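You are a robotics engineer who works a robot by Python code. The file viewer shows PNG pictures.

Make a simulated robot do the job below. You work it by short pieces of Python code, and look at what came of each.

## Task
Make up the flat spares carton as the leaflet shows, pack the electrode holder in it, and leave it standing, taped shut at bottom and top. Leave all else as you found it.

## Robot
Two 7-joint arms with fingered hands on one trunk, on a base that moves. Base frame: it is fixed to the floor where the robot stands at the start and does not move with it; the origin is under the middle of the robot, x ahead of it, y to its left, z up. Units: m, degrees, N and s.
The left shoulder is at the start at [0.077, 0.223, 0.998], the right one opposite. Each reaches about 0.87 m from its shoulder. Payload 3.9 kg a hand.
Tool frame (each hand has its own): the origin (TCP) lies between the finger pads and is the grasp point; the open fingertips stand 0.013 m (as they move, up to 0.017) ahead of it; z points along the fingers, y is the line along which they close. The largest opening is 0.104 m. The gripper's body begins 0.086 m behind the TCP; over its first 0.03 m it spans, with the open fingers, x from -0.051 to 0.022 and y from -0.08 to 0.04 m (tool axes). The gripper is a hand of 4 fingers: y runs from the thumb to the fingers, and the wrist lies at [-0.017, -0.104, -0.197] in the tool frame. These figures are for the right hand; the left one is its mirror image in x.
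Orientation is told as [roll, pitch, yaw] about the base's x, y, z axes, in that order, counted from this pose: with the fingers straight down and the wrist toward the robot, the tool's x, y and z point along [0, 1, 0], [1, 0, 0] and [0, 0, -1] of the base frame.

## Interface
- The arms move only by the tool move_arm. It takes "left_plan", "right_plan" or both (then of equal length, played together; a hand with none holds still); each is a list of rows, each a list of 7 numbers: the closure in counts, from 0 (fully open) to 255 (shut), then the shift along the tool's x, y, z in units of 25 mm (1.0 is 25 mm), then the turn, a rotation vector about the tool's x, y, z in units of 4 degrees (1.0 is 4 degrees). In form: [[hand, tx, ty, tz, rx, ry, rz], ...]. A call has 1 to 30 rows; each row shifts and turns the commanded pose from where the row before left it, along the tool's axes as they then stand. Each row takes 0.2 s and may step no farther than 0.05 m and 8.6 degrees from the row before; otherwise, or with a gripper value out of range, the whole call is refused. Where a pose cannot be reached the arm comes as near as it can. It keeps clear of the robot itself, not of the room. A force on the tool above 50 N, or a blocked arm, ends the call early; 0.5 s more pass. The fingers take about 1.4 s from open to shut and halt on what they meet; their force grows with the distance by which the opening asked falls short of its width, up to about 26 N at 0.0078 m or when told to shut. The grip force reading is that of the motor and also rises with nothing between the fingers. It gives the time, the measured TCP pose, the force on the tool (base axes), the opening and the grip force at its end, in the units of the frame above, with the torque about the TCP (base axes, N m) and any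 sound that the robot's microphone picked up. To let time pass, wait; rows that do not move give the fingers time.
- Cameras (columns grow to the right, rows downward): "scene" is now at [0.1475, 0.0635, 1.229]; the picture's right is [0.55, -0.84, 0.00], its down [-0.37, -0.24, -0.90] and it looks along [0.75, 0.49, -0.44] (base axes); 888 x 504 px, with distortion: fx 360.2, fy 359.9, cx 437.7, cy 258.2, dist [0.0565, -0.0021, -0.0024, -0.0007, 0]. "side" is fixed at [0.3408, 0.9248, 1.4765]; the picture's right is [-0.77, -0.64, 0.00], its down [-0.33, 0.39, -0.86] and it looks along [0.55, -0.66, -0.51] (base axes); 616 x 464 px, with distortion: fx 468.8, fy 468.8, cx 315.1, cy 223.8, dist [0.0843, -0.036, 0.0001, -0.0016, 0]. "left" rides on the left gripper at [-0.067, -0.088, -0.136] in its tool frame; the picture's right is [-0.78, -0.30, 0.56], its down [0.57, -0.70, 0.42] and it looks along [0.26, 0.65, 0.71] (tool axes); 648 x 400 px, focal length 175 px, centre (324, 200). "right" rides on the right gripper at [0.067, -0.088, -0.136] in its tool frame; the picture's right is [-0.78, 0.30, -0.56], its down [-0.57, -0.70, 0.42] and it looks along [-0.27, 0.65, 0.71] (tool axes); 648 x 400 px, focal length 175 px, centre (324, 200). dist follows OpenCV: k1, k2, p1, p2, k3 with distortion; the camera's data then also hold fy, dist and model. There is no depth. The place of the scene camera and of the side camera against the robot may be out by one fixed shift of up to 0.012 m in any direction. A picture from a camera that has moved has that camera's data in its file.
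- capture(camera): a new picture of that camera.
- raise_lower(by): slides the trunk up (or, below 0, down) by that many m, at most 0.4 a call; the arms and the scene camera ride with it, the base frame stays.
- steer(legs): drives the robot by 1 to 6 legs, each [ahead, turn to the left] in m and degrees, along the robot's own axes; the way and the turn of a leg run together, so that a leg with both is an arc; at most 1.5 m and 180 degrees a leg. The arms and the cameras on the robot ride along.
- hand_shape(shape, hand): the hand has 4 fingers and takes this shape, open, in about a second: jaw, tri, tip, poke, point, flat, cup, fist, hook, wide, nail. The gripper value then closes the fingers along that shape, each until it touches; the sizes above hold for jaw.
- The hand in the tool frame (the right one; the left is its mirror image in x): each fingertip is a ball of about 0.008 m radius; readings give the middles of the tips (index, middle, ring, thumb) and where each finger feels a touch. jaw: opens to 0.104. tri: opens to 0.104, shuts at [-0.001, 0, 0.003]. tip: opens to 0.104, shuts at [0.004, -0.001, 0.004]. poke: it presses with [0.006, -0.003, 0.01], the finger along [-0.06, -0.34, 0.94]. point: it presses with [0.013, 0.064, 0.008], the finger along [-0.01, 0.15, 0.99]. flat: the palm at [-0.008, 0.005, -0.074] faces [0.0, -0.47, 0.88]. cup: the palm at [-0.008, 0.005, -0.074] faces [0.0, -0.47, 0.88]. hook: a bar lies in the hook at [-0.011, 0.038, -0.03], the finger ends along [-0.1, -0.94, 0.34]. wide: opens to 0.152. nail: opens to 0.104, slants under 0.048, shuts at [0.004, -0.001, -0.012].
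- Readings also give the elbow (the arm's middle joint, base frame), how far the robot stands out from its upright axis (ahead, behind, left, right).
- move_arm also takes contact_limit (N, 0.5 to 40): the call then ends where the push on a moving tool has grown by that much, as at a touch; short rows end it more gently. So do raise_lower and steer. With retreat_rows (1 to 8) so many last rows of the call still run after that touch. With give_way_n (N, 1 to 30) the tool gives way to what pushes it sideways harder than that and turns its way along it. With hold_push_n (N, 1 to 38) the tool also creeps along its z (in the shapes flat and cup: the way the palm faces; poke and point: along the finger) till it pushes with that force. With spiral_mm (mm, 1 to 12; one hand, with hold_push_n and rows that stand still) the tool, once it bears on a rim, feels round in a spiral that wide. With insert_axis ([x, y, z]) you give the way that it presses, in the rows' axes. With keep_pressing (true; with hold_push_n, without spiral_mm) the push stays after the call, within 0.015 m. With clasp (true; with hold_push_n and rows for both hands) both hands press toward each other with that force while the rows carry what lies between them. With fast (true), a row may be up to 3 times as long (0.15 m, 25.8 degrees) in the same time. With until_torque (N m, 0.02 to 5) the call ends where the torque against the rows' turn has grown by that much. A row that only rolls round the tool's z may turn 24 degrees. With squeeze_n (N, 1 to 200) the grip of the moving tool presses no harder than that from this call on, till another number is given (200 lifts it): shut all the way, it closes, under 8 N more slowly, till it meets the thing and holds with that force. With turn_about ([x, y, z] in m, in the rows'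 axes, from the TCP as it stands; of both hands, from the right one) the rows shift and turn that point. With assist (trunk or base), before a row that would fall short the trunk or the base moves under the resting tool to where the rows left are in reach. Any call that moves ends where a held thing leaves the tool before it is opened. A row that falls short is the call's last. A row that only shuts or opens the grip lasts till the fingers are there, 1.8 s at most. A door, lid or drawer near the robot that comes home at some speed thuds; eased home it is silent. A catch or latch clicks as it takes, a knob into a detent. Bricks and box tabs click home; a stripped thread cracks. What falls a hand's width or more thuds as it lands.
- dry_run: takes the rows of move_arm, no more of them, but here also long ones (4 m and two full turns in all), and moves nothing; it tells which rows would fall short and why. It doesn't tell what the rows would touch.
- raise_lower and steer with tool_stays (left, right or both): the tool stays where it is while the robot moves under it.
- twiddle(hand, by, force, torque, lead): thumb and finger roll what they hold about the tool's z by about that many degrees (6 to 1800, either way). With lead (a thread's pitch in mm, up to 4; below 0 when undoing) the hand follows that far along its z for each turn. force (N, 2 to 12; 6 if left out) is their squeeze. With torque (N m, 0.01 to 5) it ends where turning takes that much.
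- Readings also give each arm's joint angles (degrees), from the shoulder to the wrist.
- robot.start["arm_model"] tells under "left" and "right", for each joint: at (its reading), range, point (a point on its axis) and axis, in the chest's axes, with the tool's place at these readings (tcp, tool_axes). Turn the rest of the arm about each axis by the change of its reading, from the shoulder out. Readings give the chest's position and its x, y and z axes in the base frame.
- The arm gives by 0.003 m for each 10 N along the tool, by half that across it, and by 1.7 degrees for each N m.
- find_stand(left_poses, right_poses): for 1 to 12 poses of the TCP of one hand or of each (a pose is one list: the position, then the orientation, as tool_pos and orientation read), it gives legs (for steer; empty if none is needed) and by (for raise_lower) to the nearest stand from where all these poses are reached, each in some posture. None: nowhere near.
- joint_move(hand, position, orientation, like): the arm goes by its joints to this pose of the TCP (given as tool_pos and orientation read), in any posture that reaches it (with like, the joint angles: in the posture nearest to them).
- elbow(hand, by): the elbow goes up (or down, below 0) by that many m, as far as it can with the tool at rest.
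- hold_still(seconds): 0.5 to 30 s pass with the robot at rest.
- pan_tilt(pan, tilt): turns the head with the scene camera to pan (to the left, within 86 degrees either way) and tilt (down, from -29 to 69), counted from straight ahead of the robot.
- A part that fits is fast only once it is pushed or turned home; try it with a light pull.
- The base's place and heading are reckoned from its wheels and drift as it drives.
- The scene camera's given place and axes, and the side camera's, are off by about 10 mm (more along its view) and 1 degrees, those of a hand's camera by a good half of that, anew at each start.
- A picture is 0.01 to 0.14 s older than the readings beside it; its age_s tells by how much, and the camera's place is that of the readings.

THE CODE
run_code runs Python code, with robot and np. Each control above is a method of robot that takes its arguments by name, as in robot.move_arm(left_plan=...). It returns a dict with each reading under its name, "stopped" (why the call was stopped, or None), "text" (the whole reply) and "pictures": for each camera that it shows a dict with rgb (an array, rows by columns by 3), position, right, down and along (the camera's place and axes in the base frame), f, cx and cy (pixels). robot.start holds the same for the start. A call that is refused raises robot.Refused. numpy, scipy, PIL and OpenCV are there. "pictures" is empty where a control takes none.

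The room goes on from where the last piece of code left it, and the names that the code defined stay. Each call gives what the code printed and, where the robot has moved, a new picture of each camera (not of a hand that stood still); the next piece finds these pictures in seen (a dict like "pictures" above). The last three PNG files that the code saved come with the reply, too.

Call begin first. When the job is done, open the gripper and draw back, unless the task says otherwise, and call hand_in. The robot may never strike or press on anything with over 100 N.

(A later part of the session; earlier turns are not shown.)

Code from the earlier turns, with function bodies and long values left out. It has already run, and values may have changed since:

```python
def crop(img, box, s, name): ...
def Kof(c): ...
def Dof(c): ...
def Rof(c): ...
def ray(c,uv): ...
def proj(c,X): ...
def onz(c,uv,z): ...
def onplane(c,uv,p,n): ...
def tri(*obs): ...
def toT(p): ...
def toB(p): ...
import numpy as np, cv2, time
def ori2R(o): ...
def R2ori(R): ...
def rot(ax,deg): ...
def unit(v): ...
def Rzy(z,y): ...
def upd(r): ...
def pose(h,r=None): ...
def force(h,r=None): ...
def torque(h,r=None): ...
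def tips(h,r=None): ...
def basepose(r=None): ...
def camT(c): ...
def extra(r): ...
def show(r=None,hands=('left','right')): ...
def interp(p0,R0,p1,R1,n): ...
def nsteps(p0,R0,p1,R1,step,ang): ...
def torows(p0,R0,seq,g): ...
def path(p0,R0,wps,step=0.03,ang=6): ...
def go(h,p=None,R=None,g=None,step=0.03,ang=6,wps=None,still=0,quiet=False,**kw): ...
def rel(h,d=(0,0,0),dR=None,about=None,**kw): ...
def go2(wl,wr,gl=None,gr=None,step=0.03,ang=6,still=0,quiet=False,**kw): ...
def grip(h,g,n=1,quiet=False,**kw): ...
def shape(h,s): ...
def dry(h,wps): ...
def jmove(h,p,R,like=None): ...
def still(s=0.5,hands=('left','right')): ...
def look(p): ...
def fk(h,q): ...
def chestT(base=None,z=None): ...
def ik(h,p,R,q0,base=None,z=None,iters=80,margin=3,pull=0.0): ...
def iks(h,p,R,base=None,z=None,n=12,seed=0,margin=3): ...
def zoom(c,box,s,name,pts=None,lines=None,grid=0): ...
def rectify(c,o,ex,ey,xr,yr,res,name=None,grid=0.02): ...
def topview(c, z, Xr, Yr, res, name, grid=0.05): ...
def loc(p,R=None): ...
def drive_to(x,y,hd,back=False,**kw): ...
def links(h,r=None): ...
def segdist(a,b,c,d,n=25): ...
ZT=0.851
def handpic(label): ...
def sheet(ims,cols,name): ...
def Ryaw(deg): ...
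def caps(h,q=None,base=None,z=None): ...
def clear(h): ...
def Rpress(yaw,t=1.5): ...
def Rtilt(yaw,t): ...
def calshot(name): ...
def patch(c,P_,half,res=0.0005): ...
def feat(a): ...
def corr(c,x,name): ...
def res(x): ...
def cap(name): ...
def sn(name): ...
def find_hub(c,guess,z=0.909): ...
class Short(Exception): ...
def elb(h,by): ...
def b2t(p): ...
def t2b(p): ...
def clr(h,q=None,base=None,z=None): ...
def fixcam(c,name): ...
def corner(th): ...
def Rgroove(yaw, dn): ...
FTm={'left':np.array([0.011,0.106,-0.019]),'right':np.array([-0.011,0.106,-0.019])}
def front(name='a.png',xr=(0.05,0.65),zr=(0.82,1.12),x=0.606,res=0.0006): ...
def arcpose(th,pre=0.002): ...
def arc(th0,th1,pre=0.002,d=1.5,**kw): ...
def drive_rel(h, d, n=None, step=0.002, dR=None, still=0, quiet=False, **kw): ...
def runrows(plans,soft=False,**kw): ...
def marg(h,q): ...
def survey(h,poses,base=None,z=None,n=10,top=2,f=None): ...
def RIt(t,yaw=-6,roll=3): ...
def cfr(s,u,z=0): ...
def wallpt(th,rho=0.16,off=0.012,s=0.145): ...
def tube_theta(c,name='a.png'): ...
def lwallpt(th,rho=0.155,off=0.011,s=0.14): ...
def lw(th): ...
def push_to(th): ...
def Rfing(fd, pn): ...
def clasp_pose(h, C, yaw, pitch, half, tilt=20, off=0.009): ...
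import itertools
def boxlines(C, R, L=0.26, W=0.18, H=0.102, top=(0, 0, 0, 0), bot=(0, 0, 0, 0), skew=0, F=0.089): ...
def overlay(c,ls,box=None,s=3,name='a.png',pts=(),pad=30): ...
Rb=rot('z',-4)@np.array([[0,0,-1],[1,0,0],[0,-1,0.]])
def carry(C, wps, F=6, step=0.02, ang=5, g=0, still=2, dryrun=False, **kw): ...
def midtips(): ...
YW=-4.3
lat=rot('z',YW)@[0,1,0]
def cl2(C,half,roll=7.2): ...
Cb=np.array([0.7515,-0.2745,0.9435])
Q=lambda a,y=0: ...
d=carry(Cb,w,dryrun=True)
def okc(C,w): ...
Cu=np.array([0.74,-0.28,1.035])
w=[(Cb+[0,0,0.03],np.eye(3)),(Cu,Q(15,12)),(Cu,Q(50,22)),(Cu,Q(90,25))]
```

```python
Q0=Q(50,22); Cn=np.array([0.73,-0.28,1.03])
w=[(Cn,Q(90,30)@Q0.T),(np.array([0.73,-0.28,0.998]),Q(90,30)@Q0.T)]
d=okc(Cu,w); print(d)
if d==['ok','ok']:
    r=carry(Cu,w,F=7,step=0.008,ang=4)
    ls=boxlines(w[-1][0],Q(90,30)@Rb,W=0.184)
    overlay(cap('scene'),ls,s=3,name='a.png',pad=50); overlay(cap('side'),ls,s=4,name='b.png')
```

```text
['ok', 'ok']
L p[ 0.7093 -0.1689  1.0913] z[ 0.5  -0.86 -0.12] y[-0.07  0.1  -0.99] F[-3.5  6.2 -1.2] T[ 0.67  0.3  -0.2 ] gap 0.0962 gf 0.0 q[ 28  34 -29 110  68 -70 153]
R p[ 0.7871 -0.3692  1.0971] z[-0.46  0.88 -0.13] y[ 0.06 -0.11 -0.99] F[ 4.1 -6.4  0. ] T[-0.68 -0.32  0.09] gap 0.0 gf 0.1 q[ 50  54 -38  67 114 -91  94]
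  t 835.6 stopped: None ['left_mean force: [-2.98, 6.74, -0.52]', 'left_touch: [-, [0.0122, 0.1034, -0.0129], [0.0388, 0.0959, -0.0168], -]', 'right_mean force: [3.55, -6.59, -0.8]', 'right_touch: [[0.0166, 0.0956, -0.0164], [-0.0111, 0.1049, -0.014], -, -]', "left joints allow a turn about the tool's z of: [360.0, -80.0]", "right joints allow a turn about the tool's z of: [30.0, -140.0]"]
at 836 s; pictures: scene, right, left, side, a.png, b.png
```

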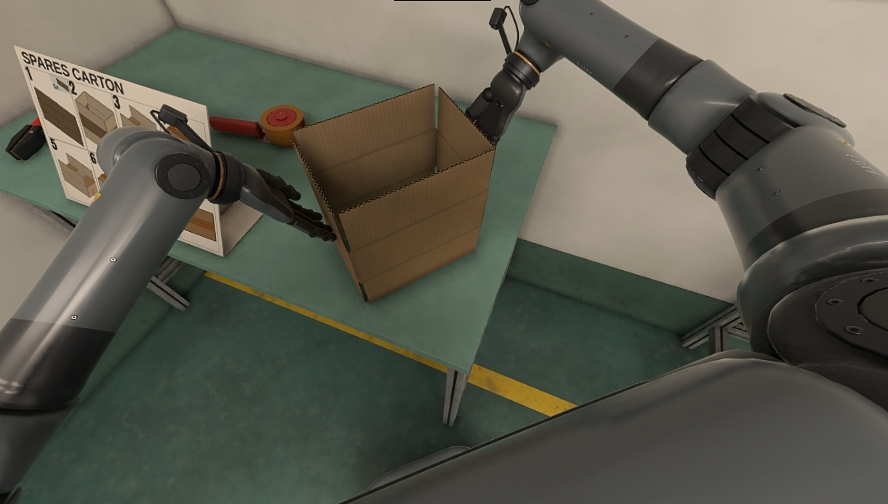

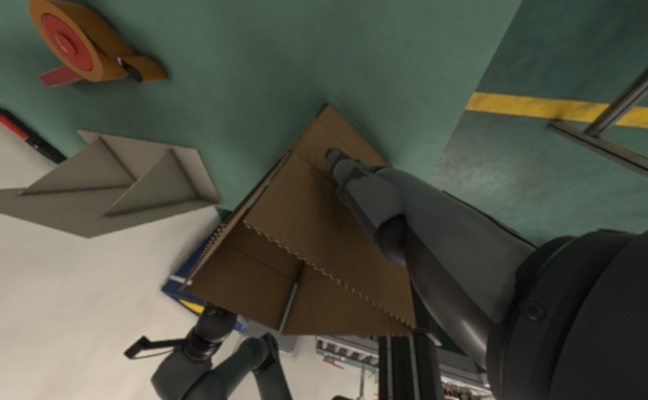

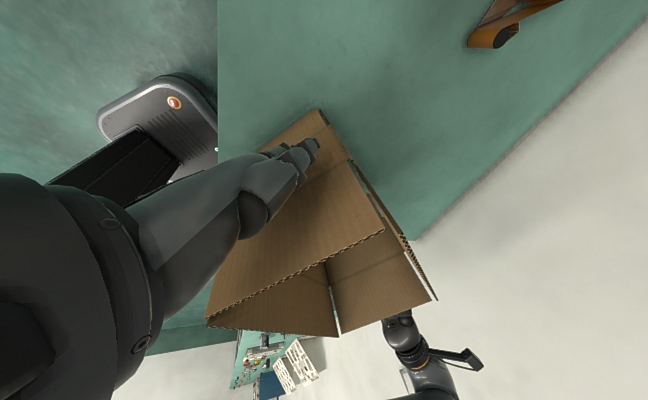

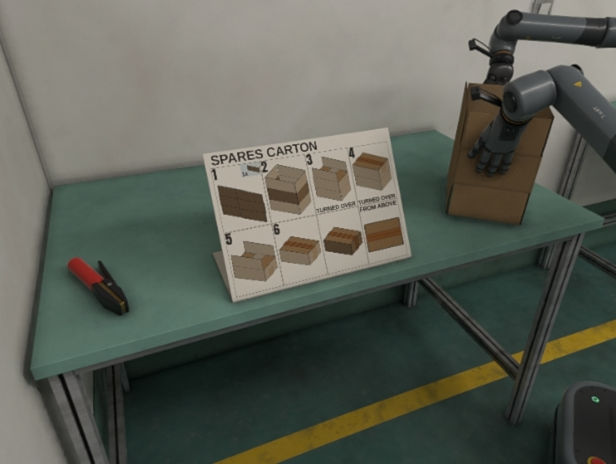

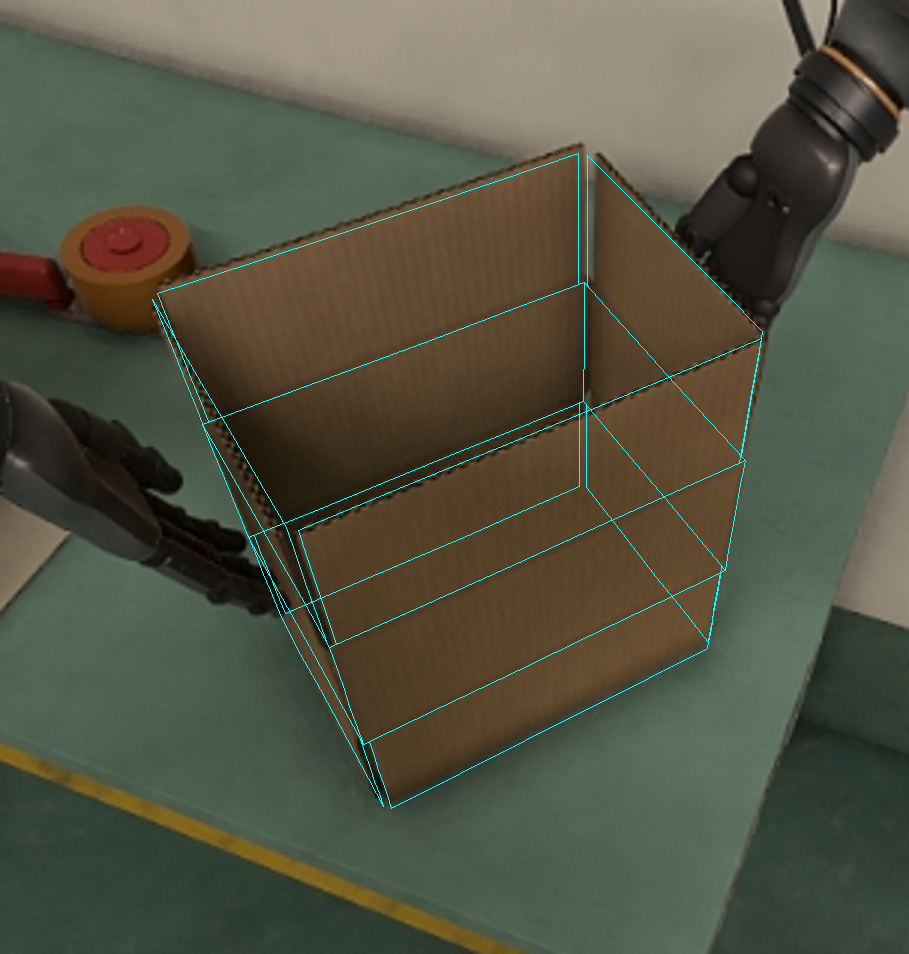

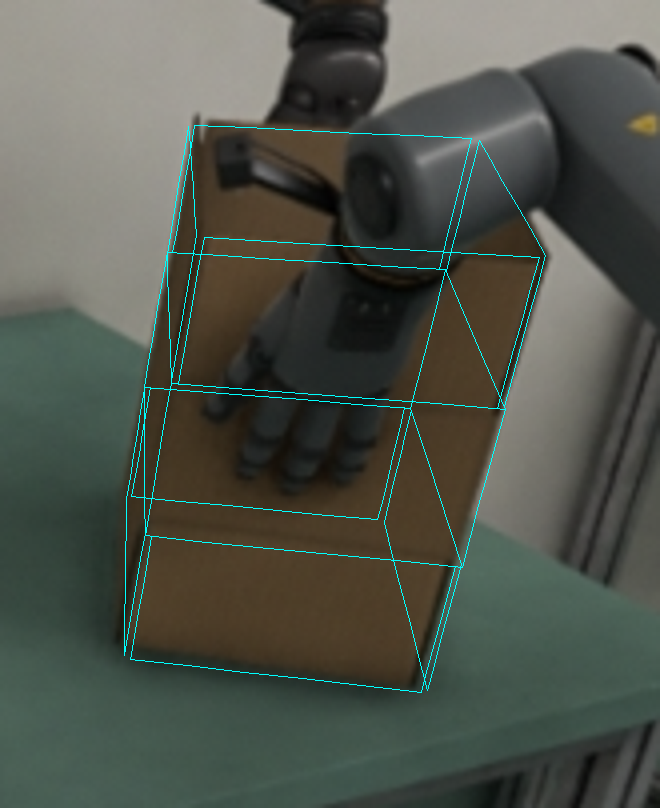

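```python
Cc=np.array([0.73,-0.28,0.998])
r=carry(Cc,[(Cc+[0,0,-0.004],np.eye(3))],F=5,step=0.002,still=3)
if r['left_mean force'][2]+r['right_mean force'][2]<-0.5:
    r=carry(Cc,[(Cc+[0,0,-0.003],np.eye(3))],F=5,step=0.002,still=3)
lat2=rot('z',YW+30)@[0,1,0]
pl,Rl_=pose('left'); pr,Rr_=pose('right')
r=go2([(pl+lat2*0.02,Rl_)],[(pr-lat2*0.02,Rr_)],step=0.006)
BY=YW+30-90   # seam direction (toward the right hand)
BC=np.array([0.73,-0.28,ZT+0.14])
ls=boxlines(BC,rot('z',BY),W=0.184)
overlay(cap('scene'),ls,s=3,name='a.png',pad=50); overlay(cap('left'),ls,s=3,name='b.png')
```

```text
L p[ 0.7096 -0.1666  1.0899] z[ 0.5  -0.86 -0.12] y[-0.07  0.1  -0.99] F[-2.5  5.4 -0.2] T[ 0.48  0.19 -0.15] gap 0.0962 gf 0.1 q[ 27  34 -29 109  68 -70 152]
R p[ 0.7867 -0.372   1.0947] z[-0.46  0.88 -0.12] y[ 0.05 -0.11 -0.99] F[ 2.3 -5.  -1. ] T[-0.49 -0.21  0.04] gap 0.0 gf 0.1 q[ 50  53 -38  66 114 -92  93]
  t 837.7 stopped: None ['left_mean force: [-2.62, 4.93, -0.78]', 'left_touch: [-, [0.0123, 0.1038, -0.0129], [0.0394, 0.0948, -0.0168], -]', 'right_mean force: [2.8, -5.41, -0.58]', 'right_touch: [-, [-0.0102, 0.1049, -0.013], -, -]', "left joints allow a turn about the tool's z of: [360.0, -50.0]", "right joints allow a turn about the tool's z of: [30.0, -140.0]"]
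L p[ 0.7103 -0.1677  1.0874] z[ 0.5  -0.86 -0.11] y[-0.07  0.09 -0.99] F[-3.1  3.9  1. ] T[ 0.47  0.34 -0.08] gap 0.0962 gf 0.1 q[ 27  34 -29 109  68 -70 152]
R p[ 0.7868 -0.3697  1.0918] z[-0.46  0.88 -0.12] y[ 0.06 -0.1  -0.99] F[ 1.7 -5.7 -0.1] T[-0.54 -0.27  0.06] gap 0.0 gf 0.0 q[ 49  53 -38  66 114 -92  93]
  t 839.0 stopped: None ['left_mean force: [-2.7, 4.63, 0.88]', 'left_touch: [-, [0.0115, 0.1052, -0.0131], [0.0388, 0.0965, -0.0168], -]', 'right_mean force: [2.55, -5.1, 0.46]', 'right_touch: [-, [-0.0114, 0.1035, -0.013], -, -]', "left joints allow a turn about the tool's z of: [360.0, -50.0]", "right joints allow a turn about the tool's z of: [30.0, -130.0]"]
L p[ 0.7015 -0.1509  1.0877] z[ 0.5  -0.86 -0.1 ] y[-0.06  0.08 -1.  ] F[-0.4 -0.3  0. ] T[0.   0.01 0.02] gap 0.0962 gf 0.0 q[ 25  36 -27 111  70 -69 150]
R p[ 0.7957 -0.3856  1.0919] z[-0.46  0.88 -0.1 ] y[ 0.05 -0.09 -1.  ] F[-0.5  0.   0.5] T[-0.02  0.02 -0.02] gap 0.0 gf 0.1 q[ 51  52 -37  61 114 -94  90]
  t 840.3 stopped: None ["left joints allow a turn about the tool's z of: [360.0, -50.0]", "right joints allow a turn about the tool's z of: [20.0, -130.0]"]
at 840 s; pictures: scene, right, left, side, a.png, b.png
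```

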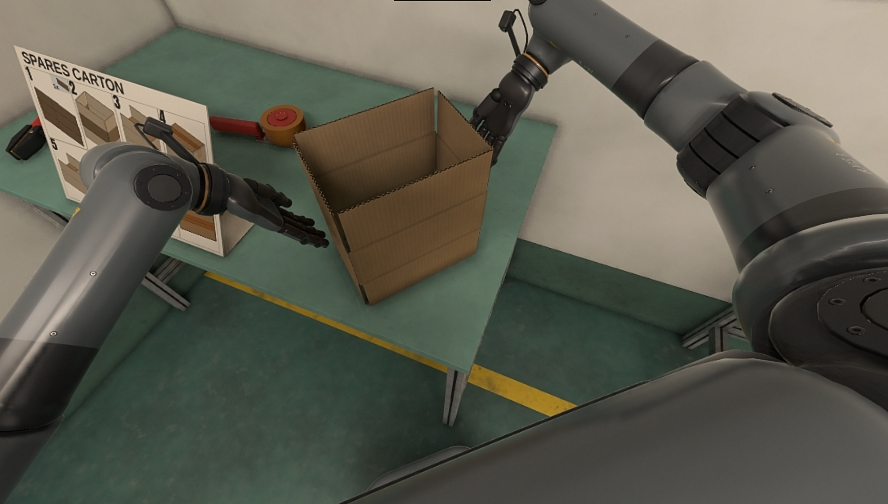

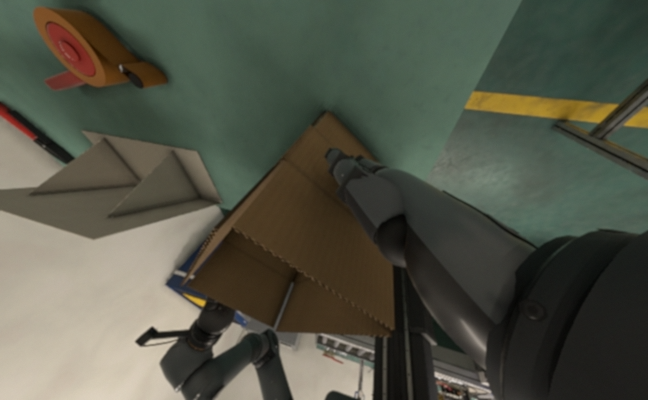

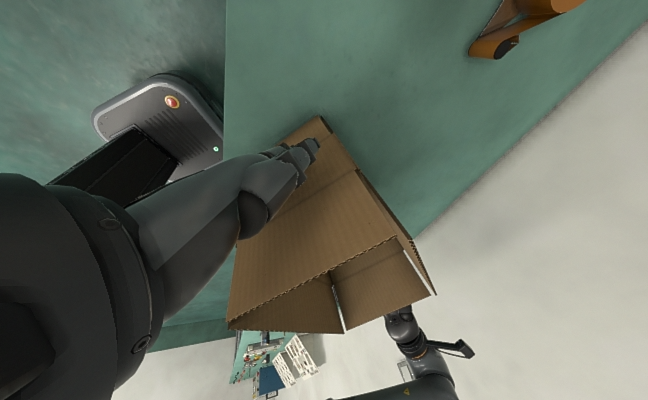

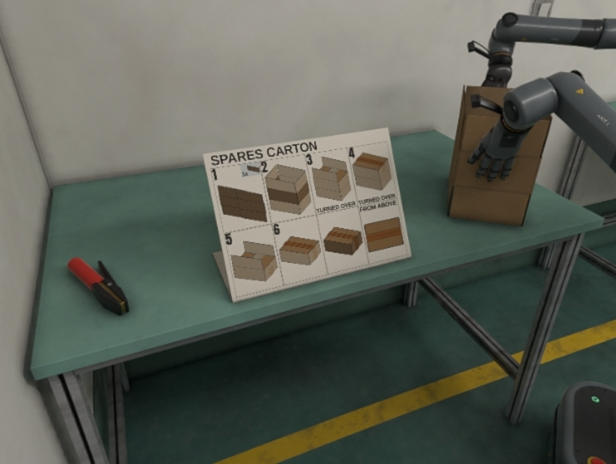

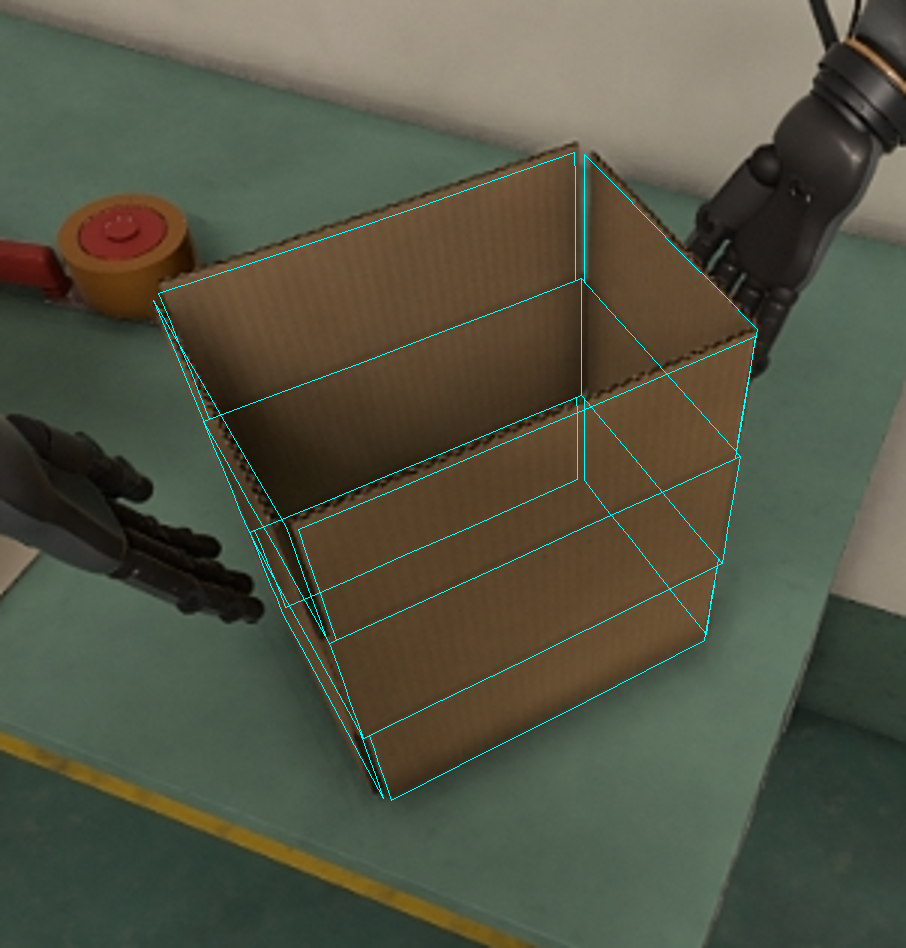

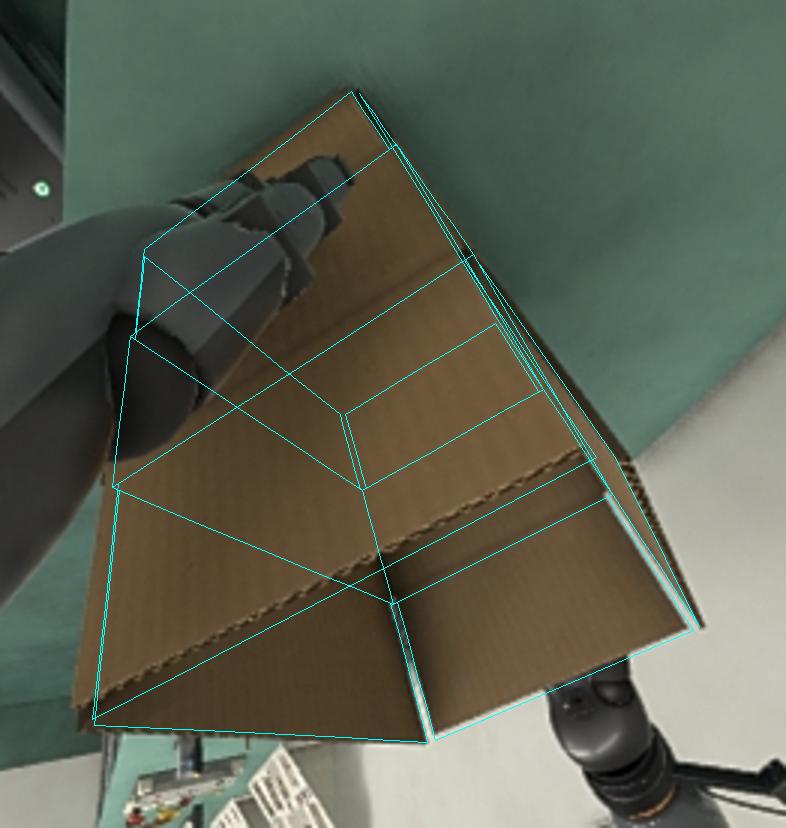

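```python
def bview(c,z,name,C=None,yaw=None,xr=(-0.2,0.2),yr=(-0.15,0.15),res=0.0004,grid=0.02):
    C=BC if C is None else C; yaw=BY if yaw is None else yaw; R=rot('z',yaw)
    return rectify(c,[C[0],C[1],z],R[:,0],R[:,1],xr,yr,res,name,grid=grid)
cs=cap('scene'); bview(cs,ZT+0.28,'a.png'); bview(cs,ZT,'b.png'); bview(cap('left'),ZT+0.28,'c.png')
```

```text
at 840 s; pictures: a.png, b.png, c.png
```

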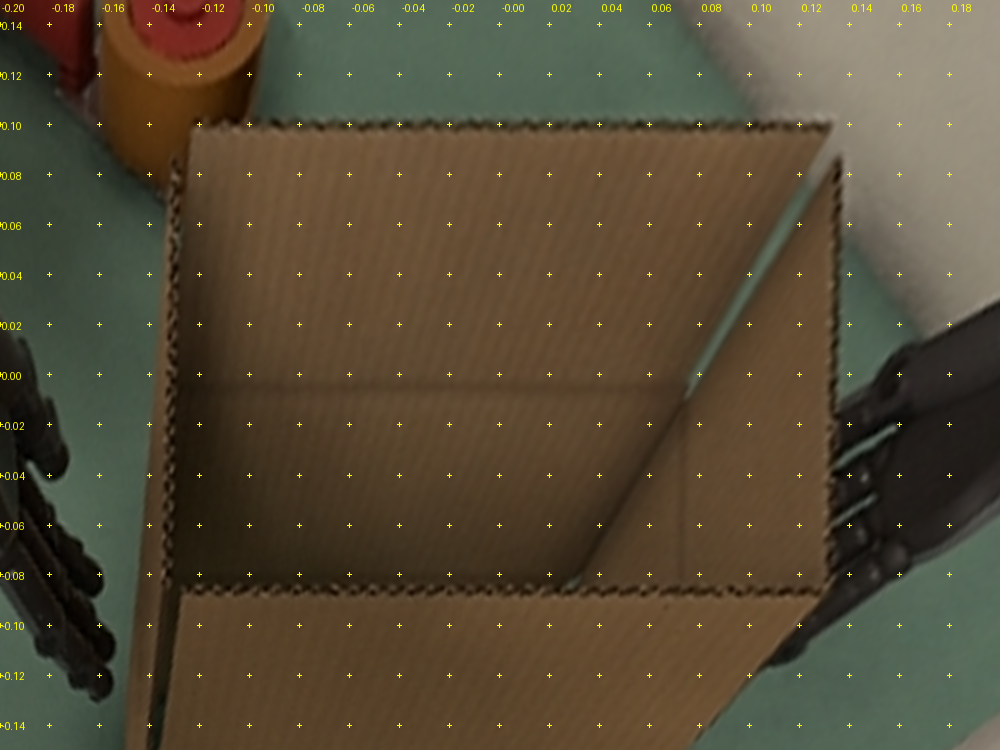

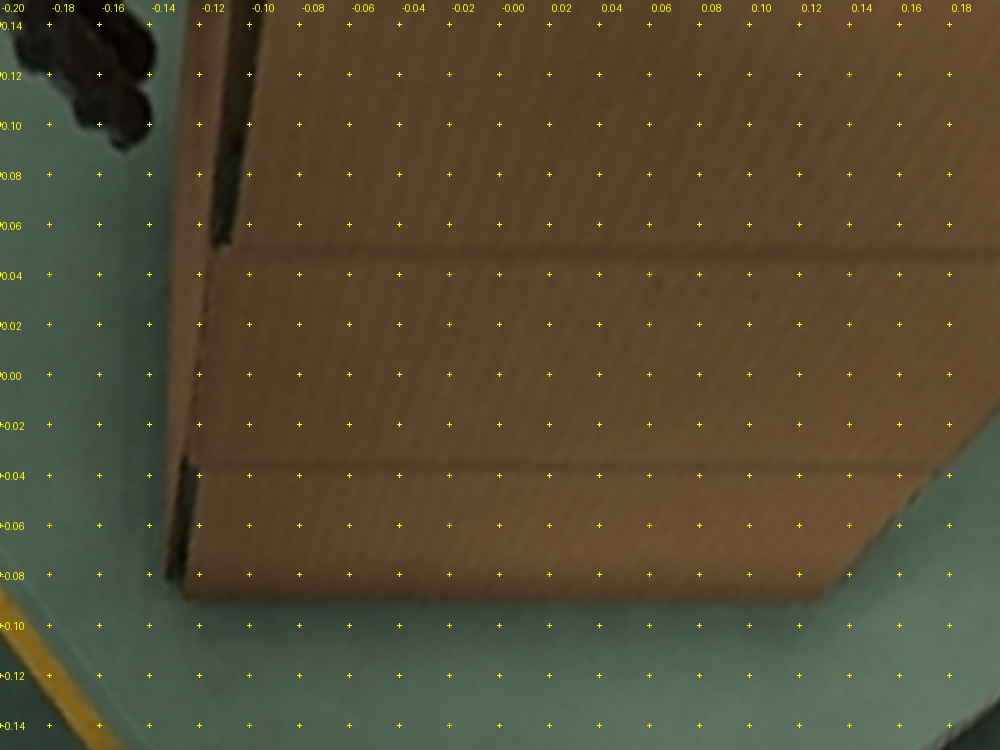

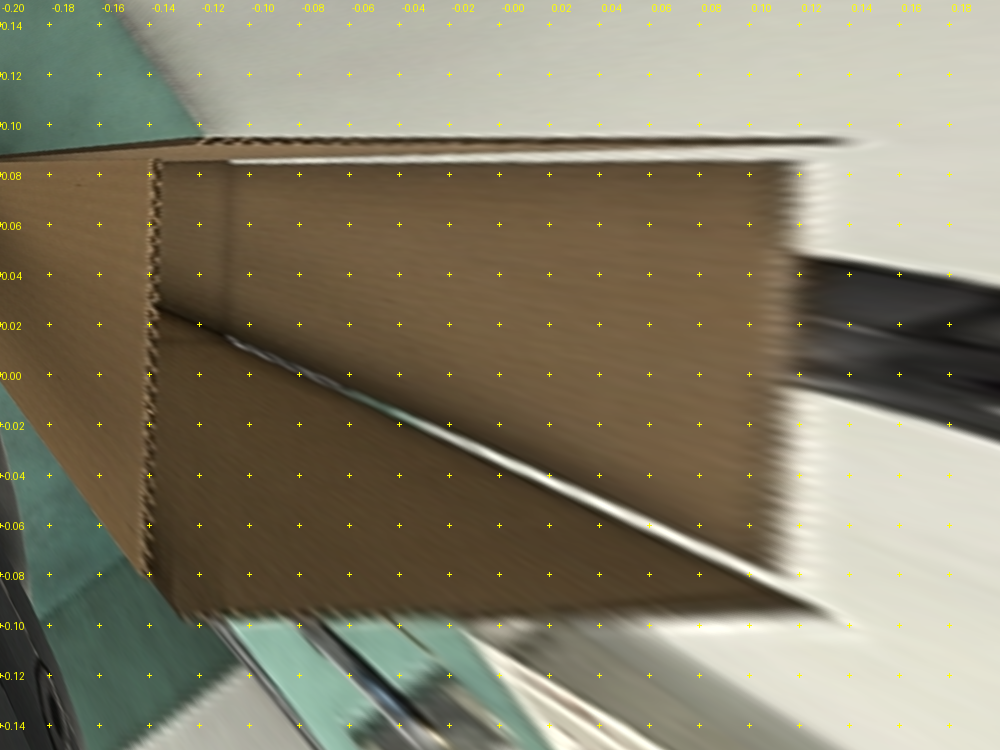

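```python
BL_,BW_=0.264,0.184
BC=BC+rot('z',BY)@[0.001,0.003,0]
def bfr(x,y,z,C=None,yaw=None):
    C=BC if C is None else C; yaw=BY if yaw is None else yaw
    v=rot('z',yaw)@np.array([x,y,0.]); return np.array([C[0]+v[0],C[1]+v[1],z])
def sflap(h,al,zh,rho=0.068,off=0.009,tilt=25,pitch=84):
    sg=1 if h=='right' else -1; a=np.radians(al)
    d=BL_/2-rho*np.sin(a)+off*np.cos(a); z=zh+rho*np.cos(a)+off*np.sin(a)
    _,R=clasp_pose(h,BC,BY+90,pitch,0.1,tilt)
    return bfr(sg*d,0.004,z)-R@FTm[h],R
ZH=ZT+0.089+0.099
for h in ('left','right'):
    print(dry(h,[sflap(h,-15,ZH)]+[sflap(h,a,ZH) for a in (0,30,60,90,122)]))
```

```text
every row is in reach
left fingertips at the last pose, as now bent (base frame): [[0.728, -0.2, 1.025], [0.706, -0.216, 1.011], [0.679, -0.226, 1.017], [0.737, -0.173, 1.067]]
every row is in reach
right fingertips at the last pose, as now bent (base frame): [[0.792, -0.333, 1.025], [0.766, -0.341, 1.011], [0.742, -0.357, 1.017], [0.819, -0.343, 1.067]]
at 840 s; pictures: scene, side
```

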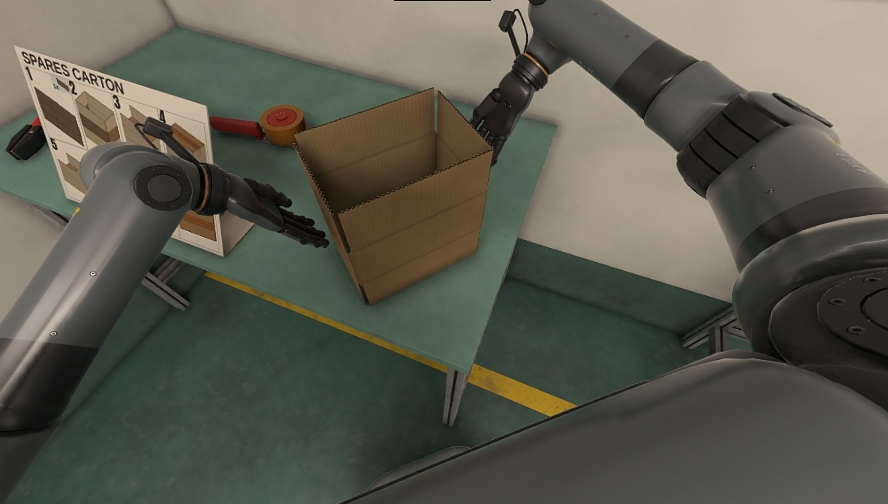

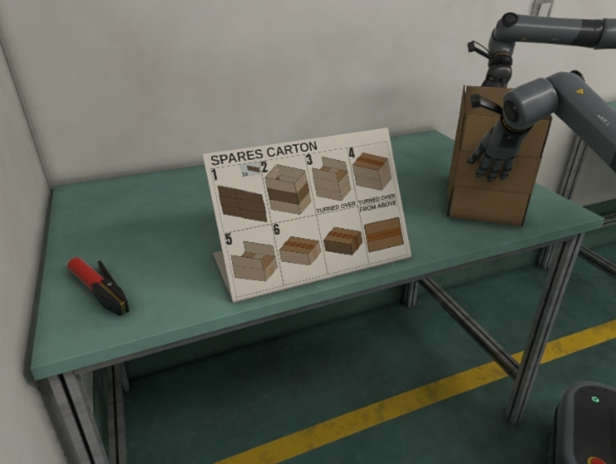

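```python
r=go2([sflap('left',-15,ZH)],[sflap('right',-15,ZH)],step=0.02)
A_=(0,15,30,45)
r=go2([sflap('left',a,ZH) for a in A_],[sflap('right',a,ZH) for a in A_],step=0.007,still=2,contact_limit=6)
ls=boxlines(BC,rot('z',BY),L=BL_,W=BW_,top=(45,45,0,0))
overlay(cap('scene'),ls,s=3,name='a.png',pad=50)
```

```text
L p[ 0.6764 -0.159   1.209 ] z[ 0.44 -0.9  -0.05] y[ 0.07  0.09 -0.99] F[-0.5  0.8 -0.1] T[-0.03  0.01 -0.04] gap 0.0962 gf 0.0 q[ 29  40 -19 122  75 -76 154]
R p[ 0.7942 -0.3991  1.2074] z[-0.43  0.9  -0.05] y[ 0.12 -0.   -0.99] F[ 0.7  0.  -0.4] T[0.05 0.   0.  ] gap 0.0 gf 0.0 q[ 50  62 -29  72 120 -95  97]
  t 842.3 stopped: None ["left joints allow a turn about the tool's z of: [360.0, -80.0]", "right joints allow a turn about the tool's z of: [30.0, -160.0]"]
L p[ 0.708  -0.2148  1.1969] z[ 0.44 -0.89 -0.07] y[ 0.06  0.11 -0.99] F[-2.5  3.6  0.9] T[0.56 0.29 0.  ] gap 0.0962 gf 0.1 q[ 36  33 -28 116  68 -74 158]
R p[ 0.7668 -0.3393  1.199 ] z[-0.43  0.9  -0.07] y[ 0.13 -0.02 -0.99] F[ 1.3 -3.7  2.1] T[-0.53 -0.23  0.  ] gap 0.0 gf 0.1 q[ 48  61 -30  84 119 -87 104]
  t 846.0 stopped: None ['left_mean force: [-2.5, 4.47, 1.1]', 'left_touch: [-, [0.0134, 0.1119, -0.0169], -, -]', 'right_mean force: [2.13, -4.15, 1.45]', 'right_touch: [-, [-0.0131, 0.1123, -0.0167], -, -]', "left joints allow a turn about the tool's z of: [360.0, -30.0]", "right joints allow a turn about the tool's z of: [40.0, -170.0]"]
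at 846 s; pictures: scene, right, left, side, a.png
```

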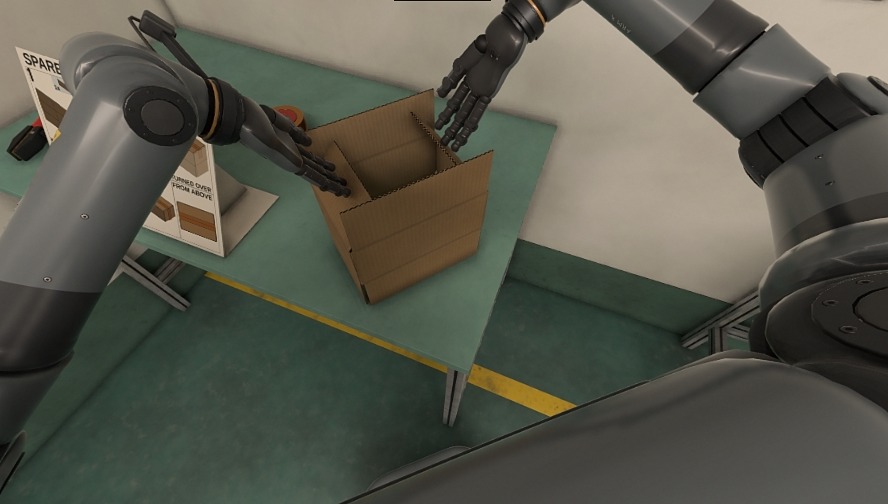

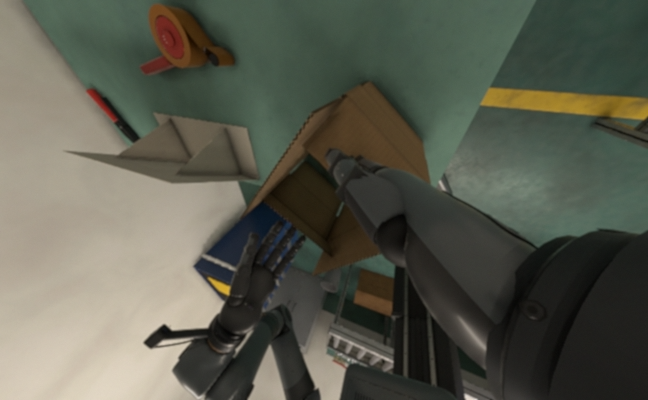

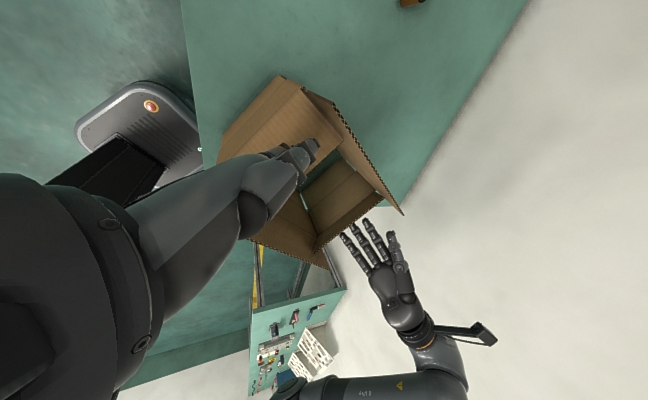

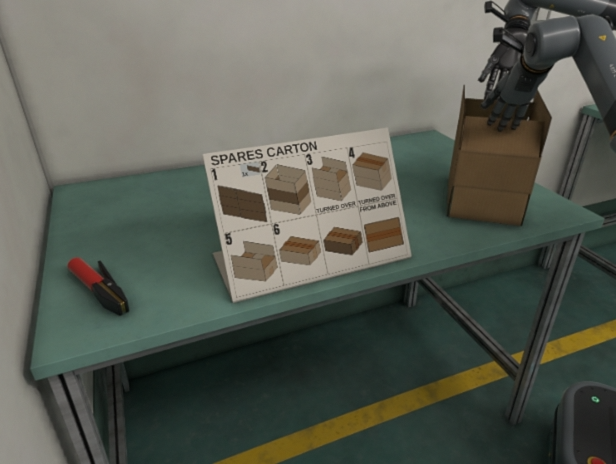

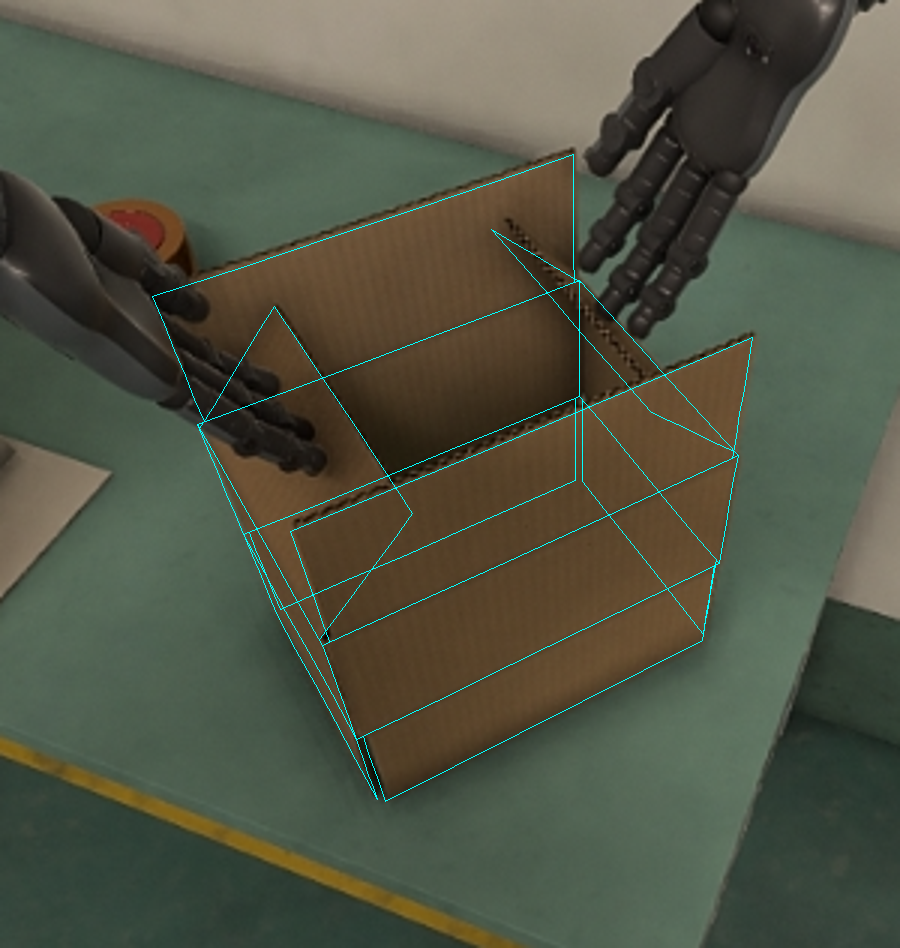

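```python
A_=(60,75,90,105,120)
r=go2([sflap('left',a,ZH) for a in A_],[sflap('right',a,ZH) for a in A_],step=0.009,still=3,contact_limit=8)
overlay(cap('scene'),boxlines(BC,rot('z',BY),L=BL_,W=BW_,top=(120,120,0,0)),s=3,name='a.png',pad=50)
A_=(105,90,75,60)
r=go2([sflap('left',a,ZH) for a in A_],[sflap('right',a,ZH) for a in A_],step=0.009,still=3)
overlay(cap('scene'),boxlines(BC,rot('z',BY),L=BL_,W=BW_,top=(90,90,0,0)),s=3,name='b.png',pad=50)
```

```text
L p[ 0.7188 -0.2427  1.121 ] z[ 0.44 -0.9  -0.03] y[ 0.09  0.07 -0.99] F[ 1.8 -2.4  3. ] T[-0.22 -0.13  0.  ] gap 0.0962 gf 0.1 q[ 31  28 -35 109  62 -64 152]
R p[ 0.7516 -0.3126  1.1202] z[-0.43  0.9  -0.03] y[ 0.11  0.02 -0.99] F[-0.5 -0.2  2.3] T[0.03 0.   0.01] gap 0.0 gf 0.0 q[ 42  56 -33  84 116 -80 100]
  t 850.8 stopped: None ['left_mean force: [1.23, -0.88, 2.74]', 'left_touch: [-, [0.0151, 0.1133, -0.0303], -, -]', 'right_mean force: [-0.54, 0.11, 2.83]', 'right_touch: [-, [-0.0161, 0.1155, -0.0188], -, -]', "left joints allow a turn about the tool's z of: [360.0, -90.0]", "right joints allow a turn about the tool's z of: [50.0, -160.0]"]
L p[ 0.715  -0.2297  1.1855] z[ 0.43 -0.9  -0.06] y[ 0.07  0.1  -0.99] F[-0.1  0.4  0.8] T[-0.01  0.07  0.  ] gap 0.0962 gf 0.0 q[ 37  31 -30 114  67 -72 157]
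R p[ 0.7606 -0.3258  1.1846] z[-0.42  0.9  -0.05] y[ 0.11 -0.   -0.99] F[ 0.5 -1.1 -0.4] T[-0.01 -0.01 -0.02] gap 0.0 gf 0.2 q[ 47  60 -32  86 120 -84 105]
  t 853.3 stopped: None ['left_mean force: [0.08, 0.25, -0.13]', 'right_mean force: [0.07, 0.05, 0.27]', "left joints allow a turn about the tool's z of: [360.0, -30.0]", "right joints allow a turn about the tool's z of: [50.0, -170.0]"]
at 853 s; pictures: scene, right, left, side, a.png, b.png
```

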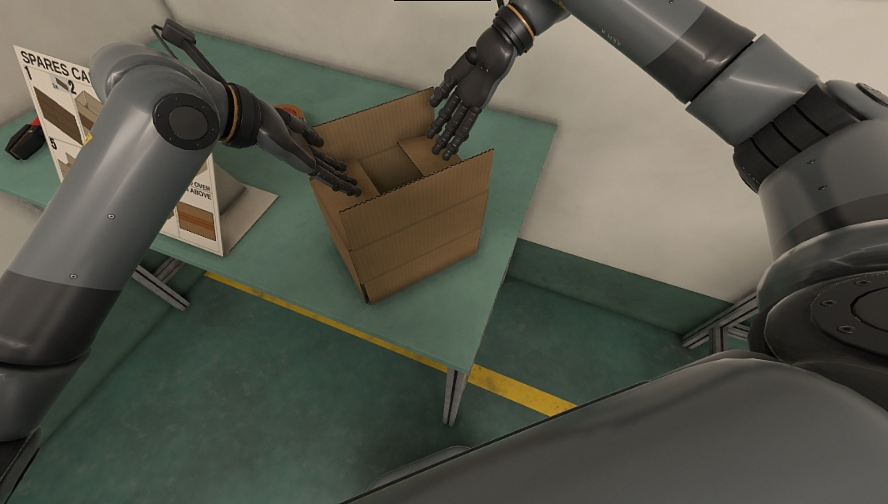

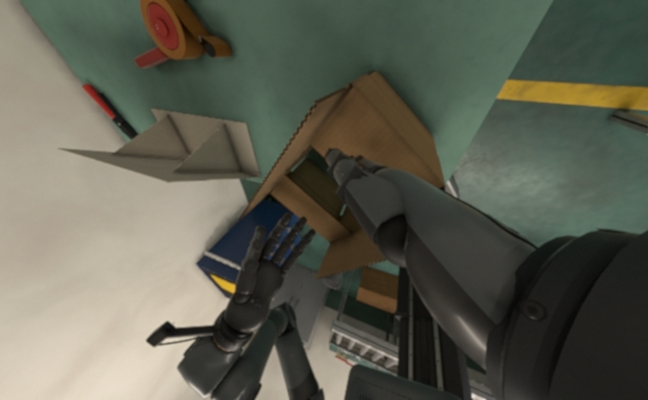

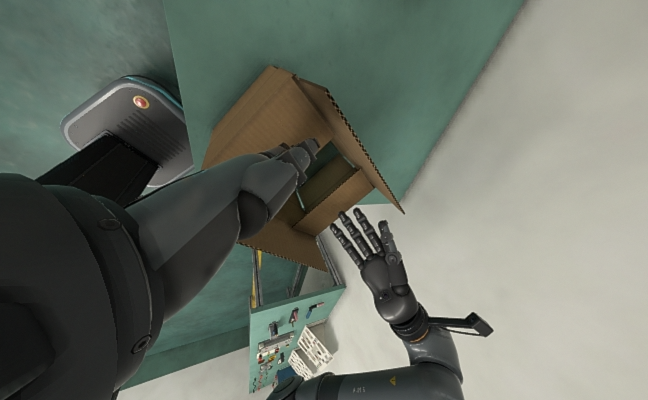

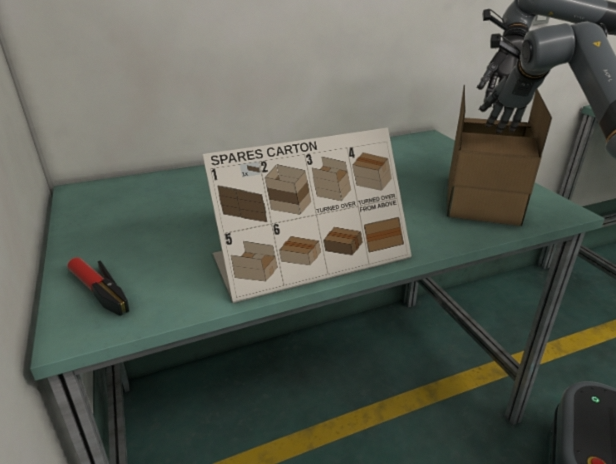

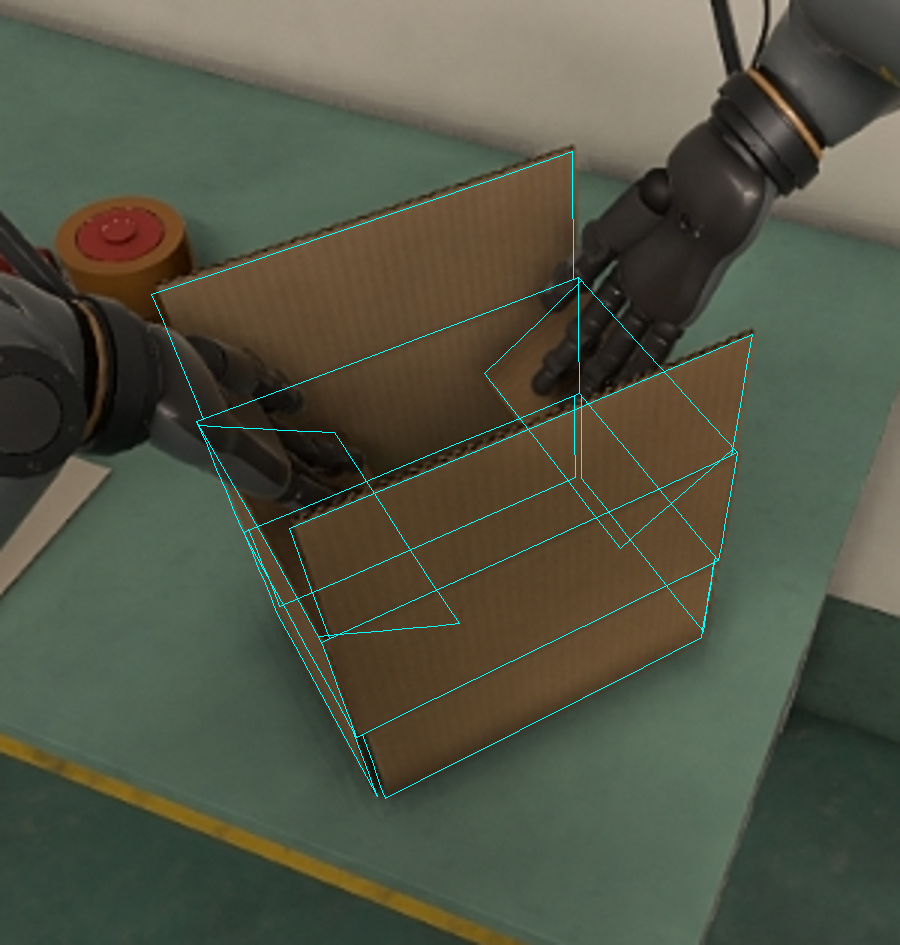

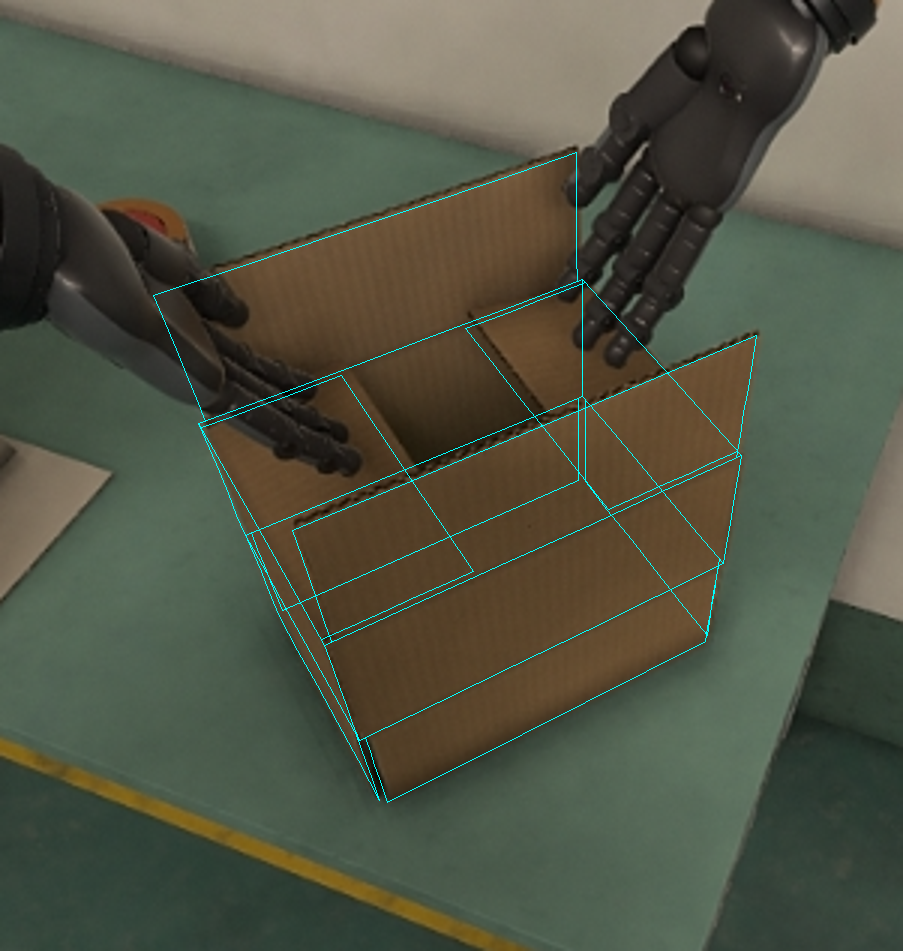

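```python
RR_=0.0115
def gunpose(roller,e,phi,gam,hub=(0.107,0.057),dz=0.008):
    e=unit(np.array(e,float)); up=np.array([0,0,1.]); f=np.radians(phi); g=np.radians(gam)
    a=up*np.cos(f)-e*np.sin(f); b=e*np.cos(f)+up*np.sin(f); z=np.cross(up,e)
    y=a*np.cos(g)+b*np.sin(g); R=np.column_stack([np.cross(y,z),y,z])
    return np.array(roller)+hub[0]*a+hub[1]*b-dz*z+R@[0.005,0.002,0],R
def taperun(C,psi,zt,gam):
    e=rot('z',psi)@[1,0,0]; P=lambda s,z:np.array([C[0],C[1],zt+z])+e*s; h=BL_/2+0.002
    return [gunpose(P(s,z),e,ph,gam) for s,z,ph in ((h+0.05,-0.06,-30),(h+RR_,-0.06,-30),(h+RR_,0,-10),(h,RR_,20),(0,RR_,40),(-h,RR_,45),(-h-RR_,0,65),(-h-RR_,-0.06,70),(-h-RR_-0.01,-0.06,25))]
t0_=time.time(); res=[]
for D,Yo,psi,gam,zc in itertools.product((0.42,0.49),(0,-0.15),(-25,0,20),(55,105),(1.30,1.42)):
    s_=survey('right',taperun((D,Yo),psi,1.045,gam),base=[0,0,0],z=zc,n=5,top=1)
    if s_ and s_[0][0]>8: res.append((s_[0][0],D,Yo,psi,gam,zc,s_[0][1],s_[0][2]))
for x in sorted(res,reverse=True): print(x)
print(time.time()-t0_)
```

```text
(28, 0.49, 0, -25, 55, 1.42, [42, 26, -67, 42, 59, 38, 91], [-7, 33, -65, 106, 30, 53, 11])
(25, 0.42, 0, -25, 55, 1.42, [25, 35, -53, 71, 59, 29, 75], [-17, 35, -67, 109, 21, 55, 10])
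(21, 0.42, -0.15, -25, 55, 1.42, [30, 47, -66, 56, 53, 45, 99], [-21, 56, -58, 113, 24, 69, 21])
(20, 0.49, 0, -25, 105, 1.42, [36, 33, -41, 64, 87, -18, 87], [-45, 3, -44, 111, -19, 21, 78])
(20, 0.42, 0, 0, 105, 1.42, [73, 18, -126, 22, -137, -45, 16], [31, 65, -101, 113, -114, -57, -126])
(14, 0.49, 0, -25, 55, 1.3, [26, 15, -12, 58, -37, 22, 142], [-44, -9, -33, 113, -57, 52, 75])
(14, 0.42, -0.15, 0, 105, 1.42, [47, 27, -24, 32, 111, -59, 37], [-48, 24, 7, 124, 131, -62, -25])
(9, 0.42, 0, -25, 55, 1.3, [13, 31, -27, 92, 33, 4, 86], [-39, 25, -53, 127, -11, 38, 33])
(9, 0.42, -0.15, 0, 55, 1.3, [51, 47, -81, 55, 37, 50, 124], [-17, 87, -51, 128, 24, 77, 43])
20.697458028793335
at 853 s; pictures: none, as the robot has not moved
```

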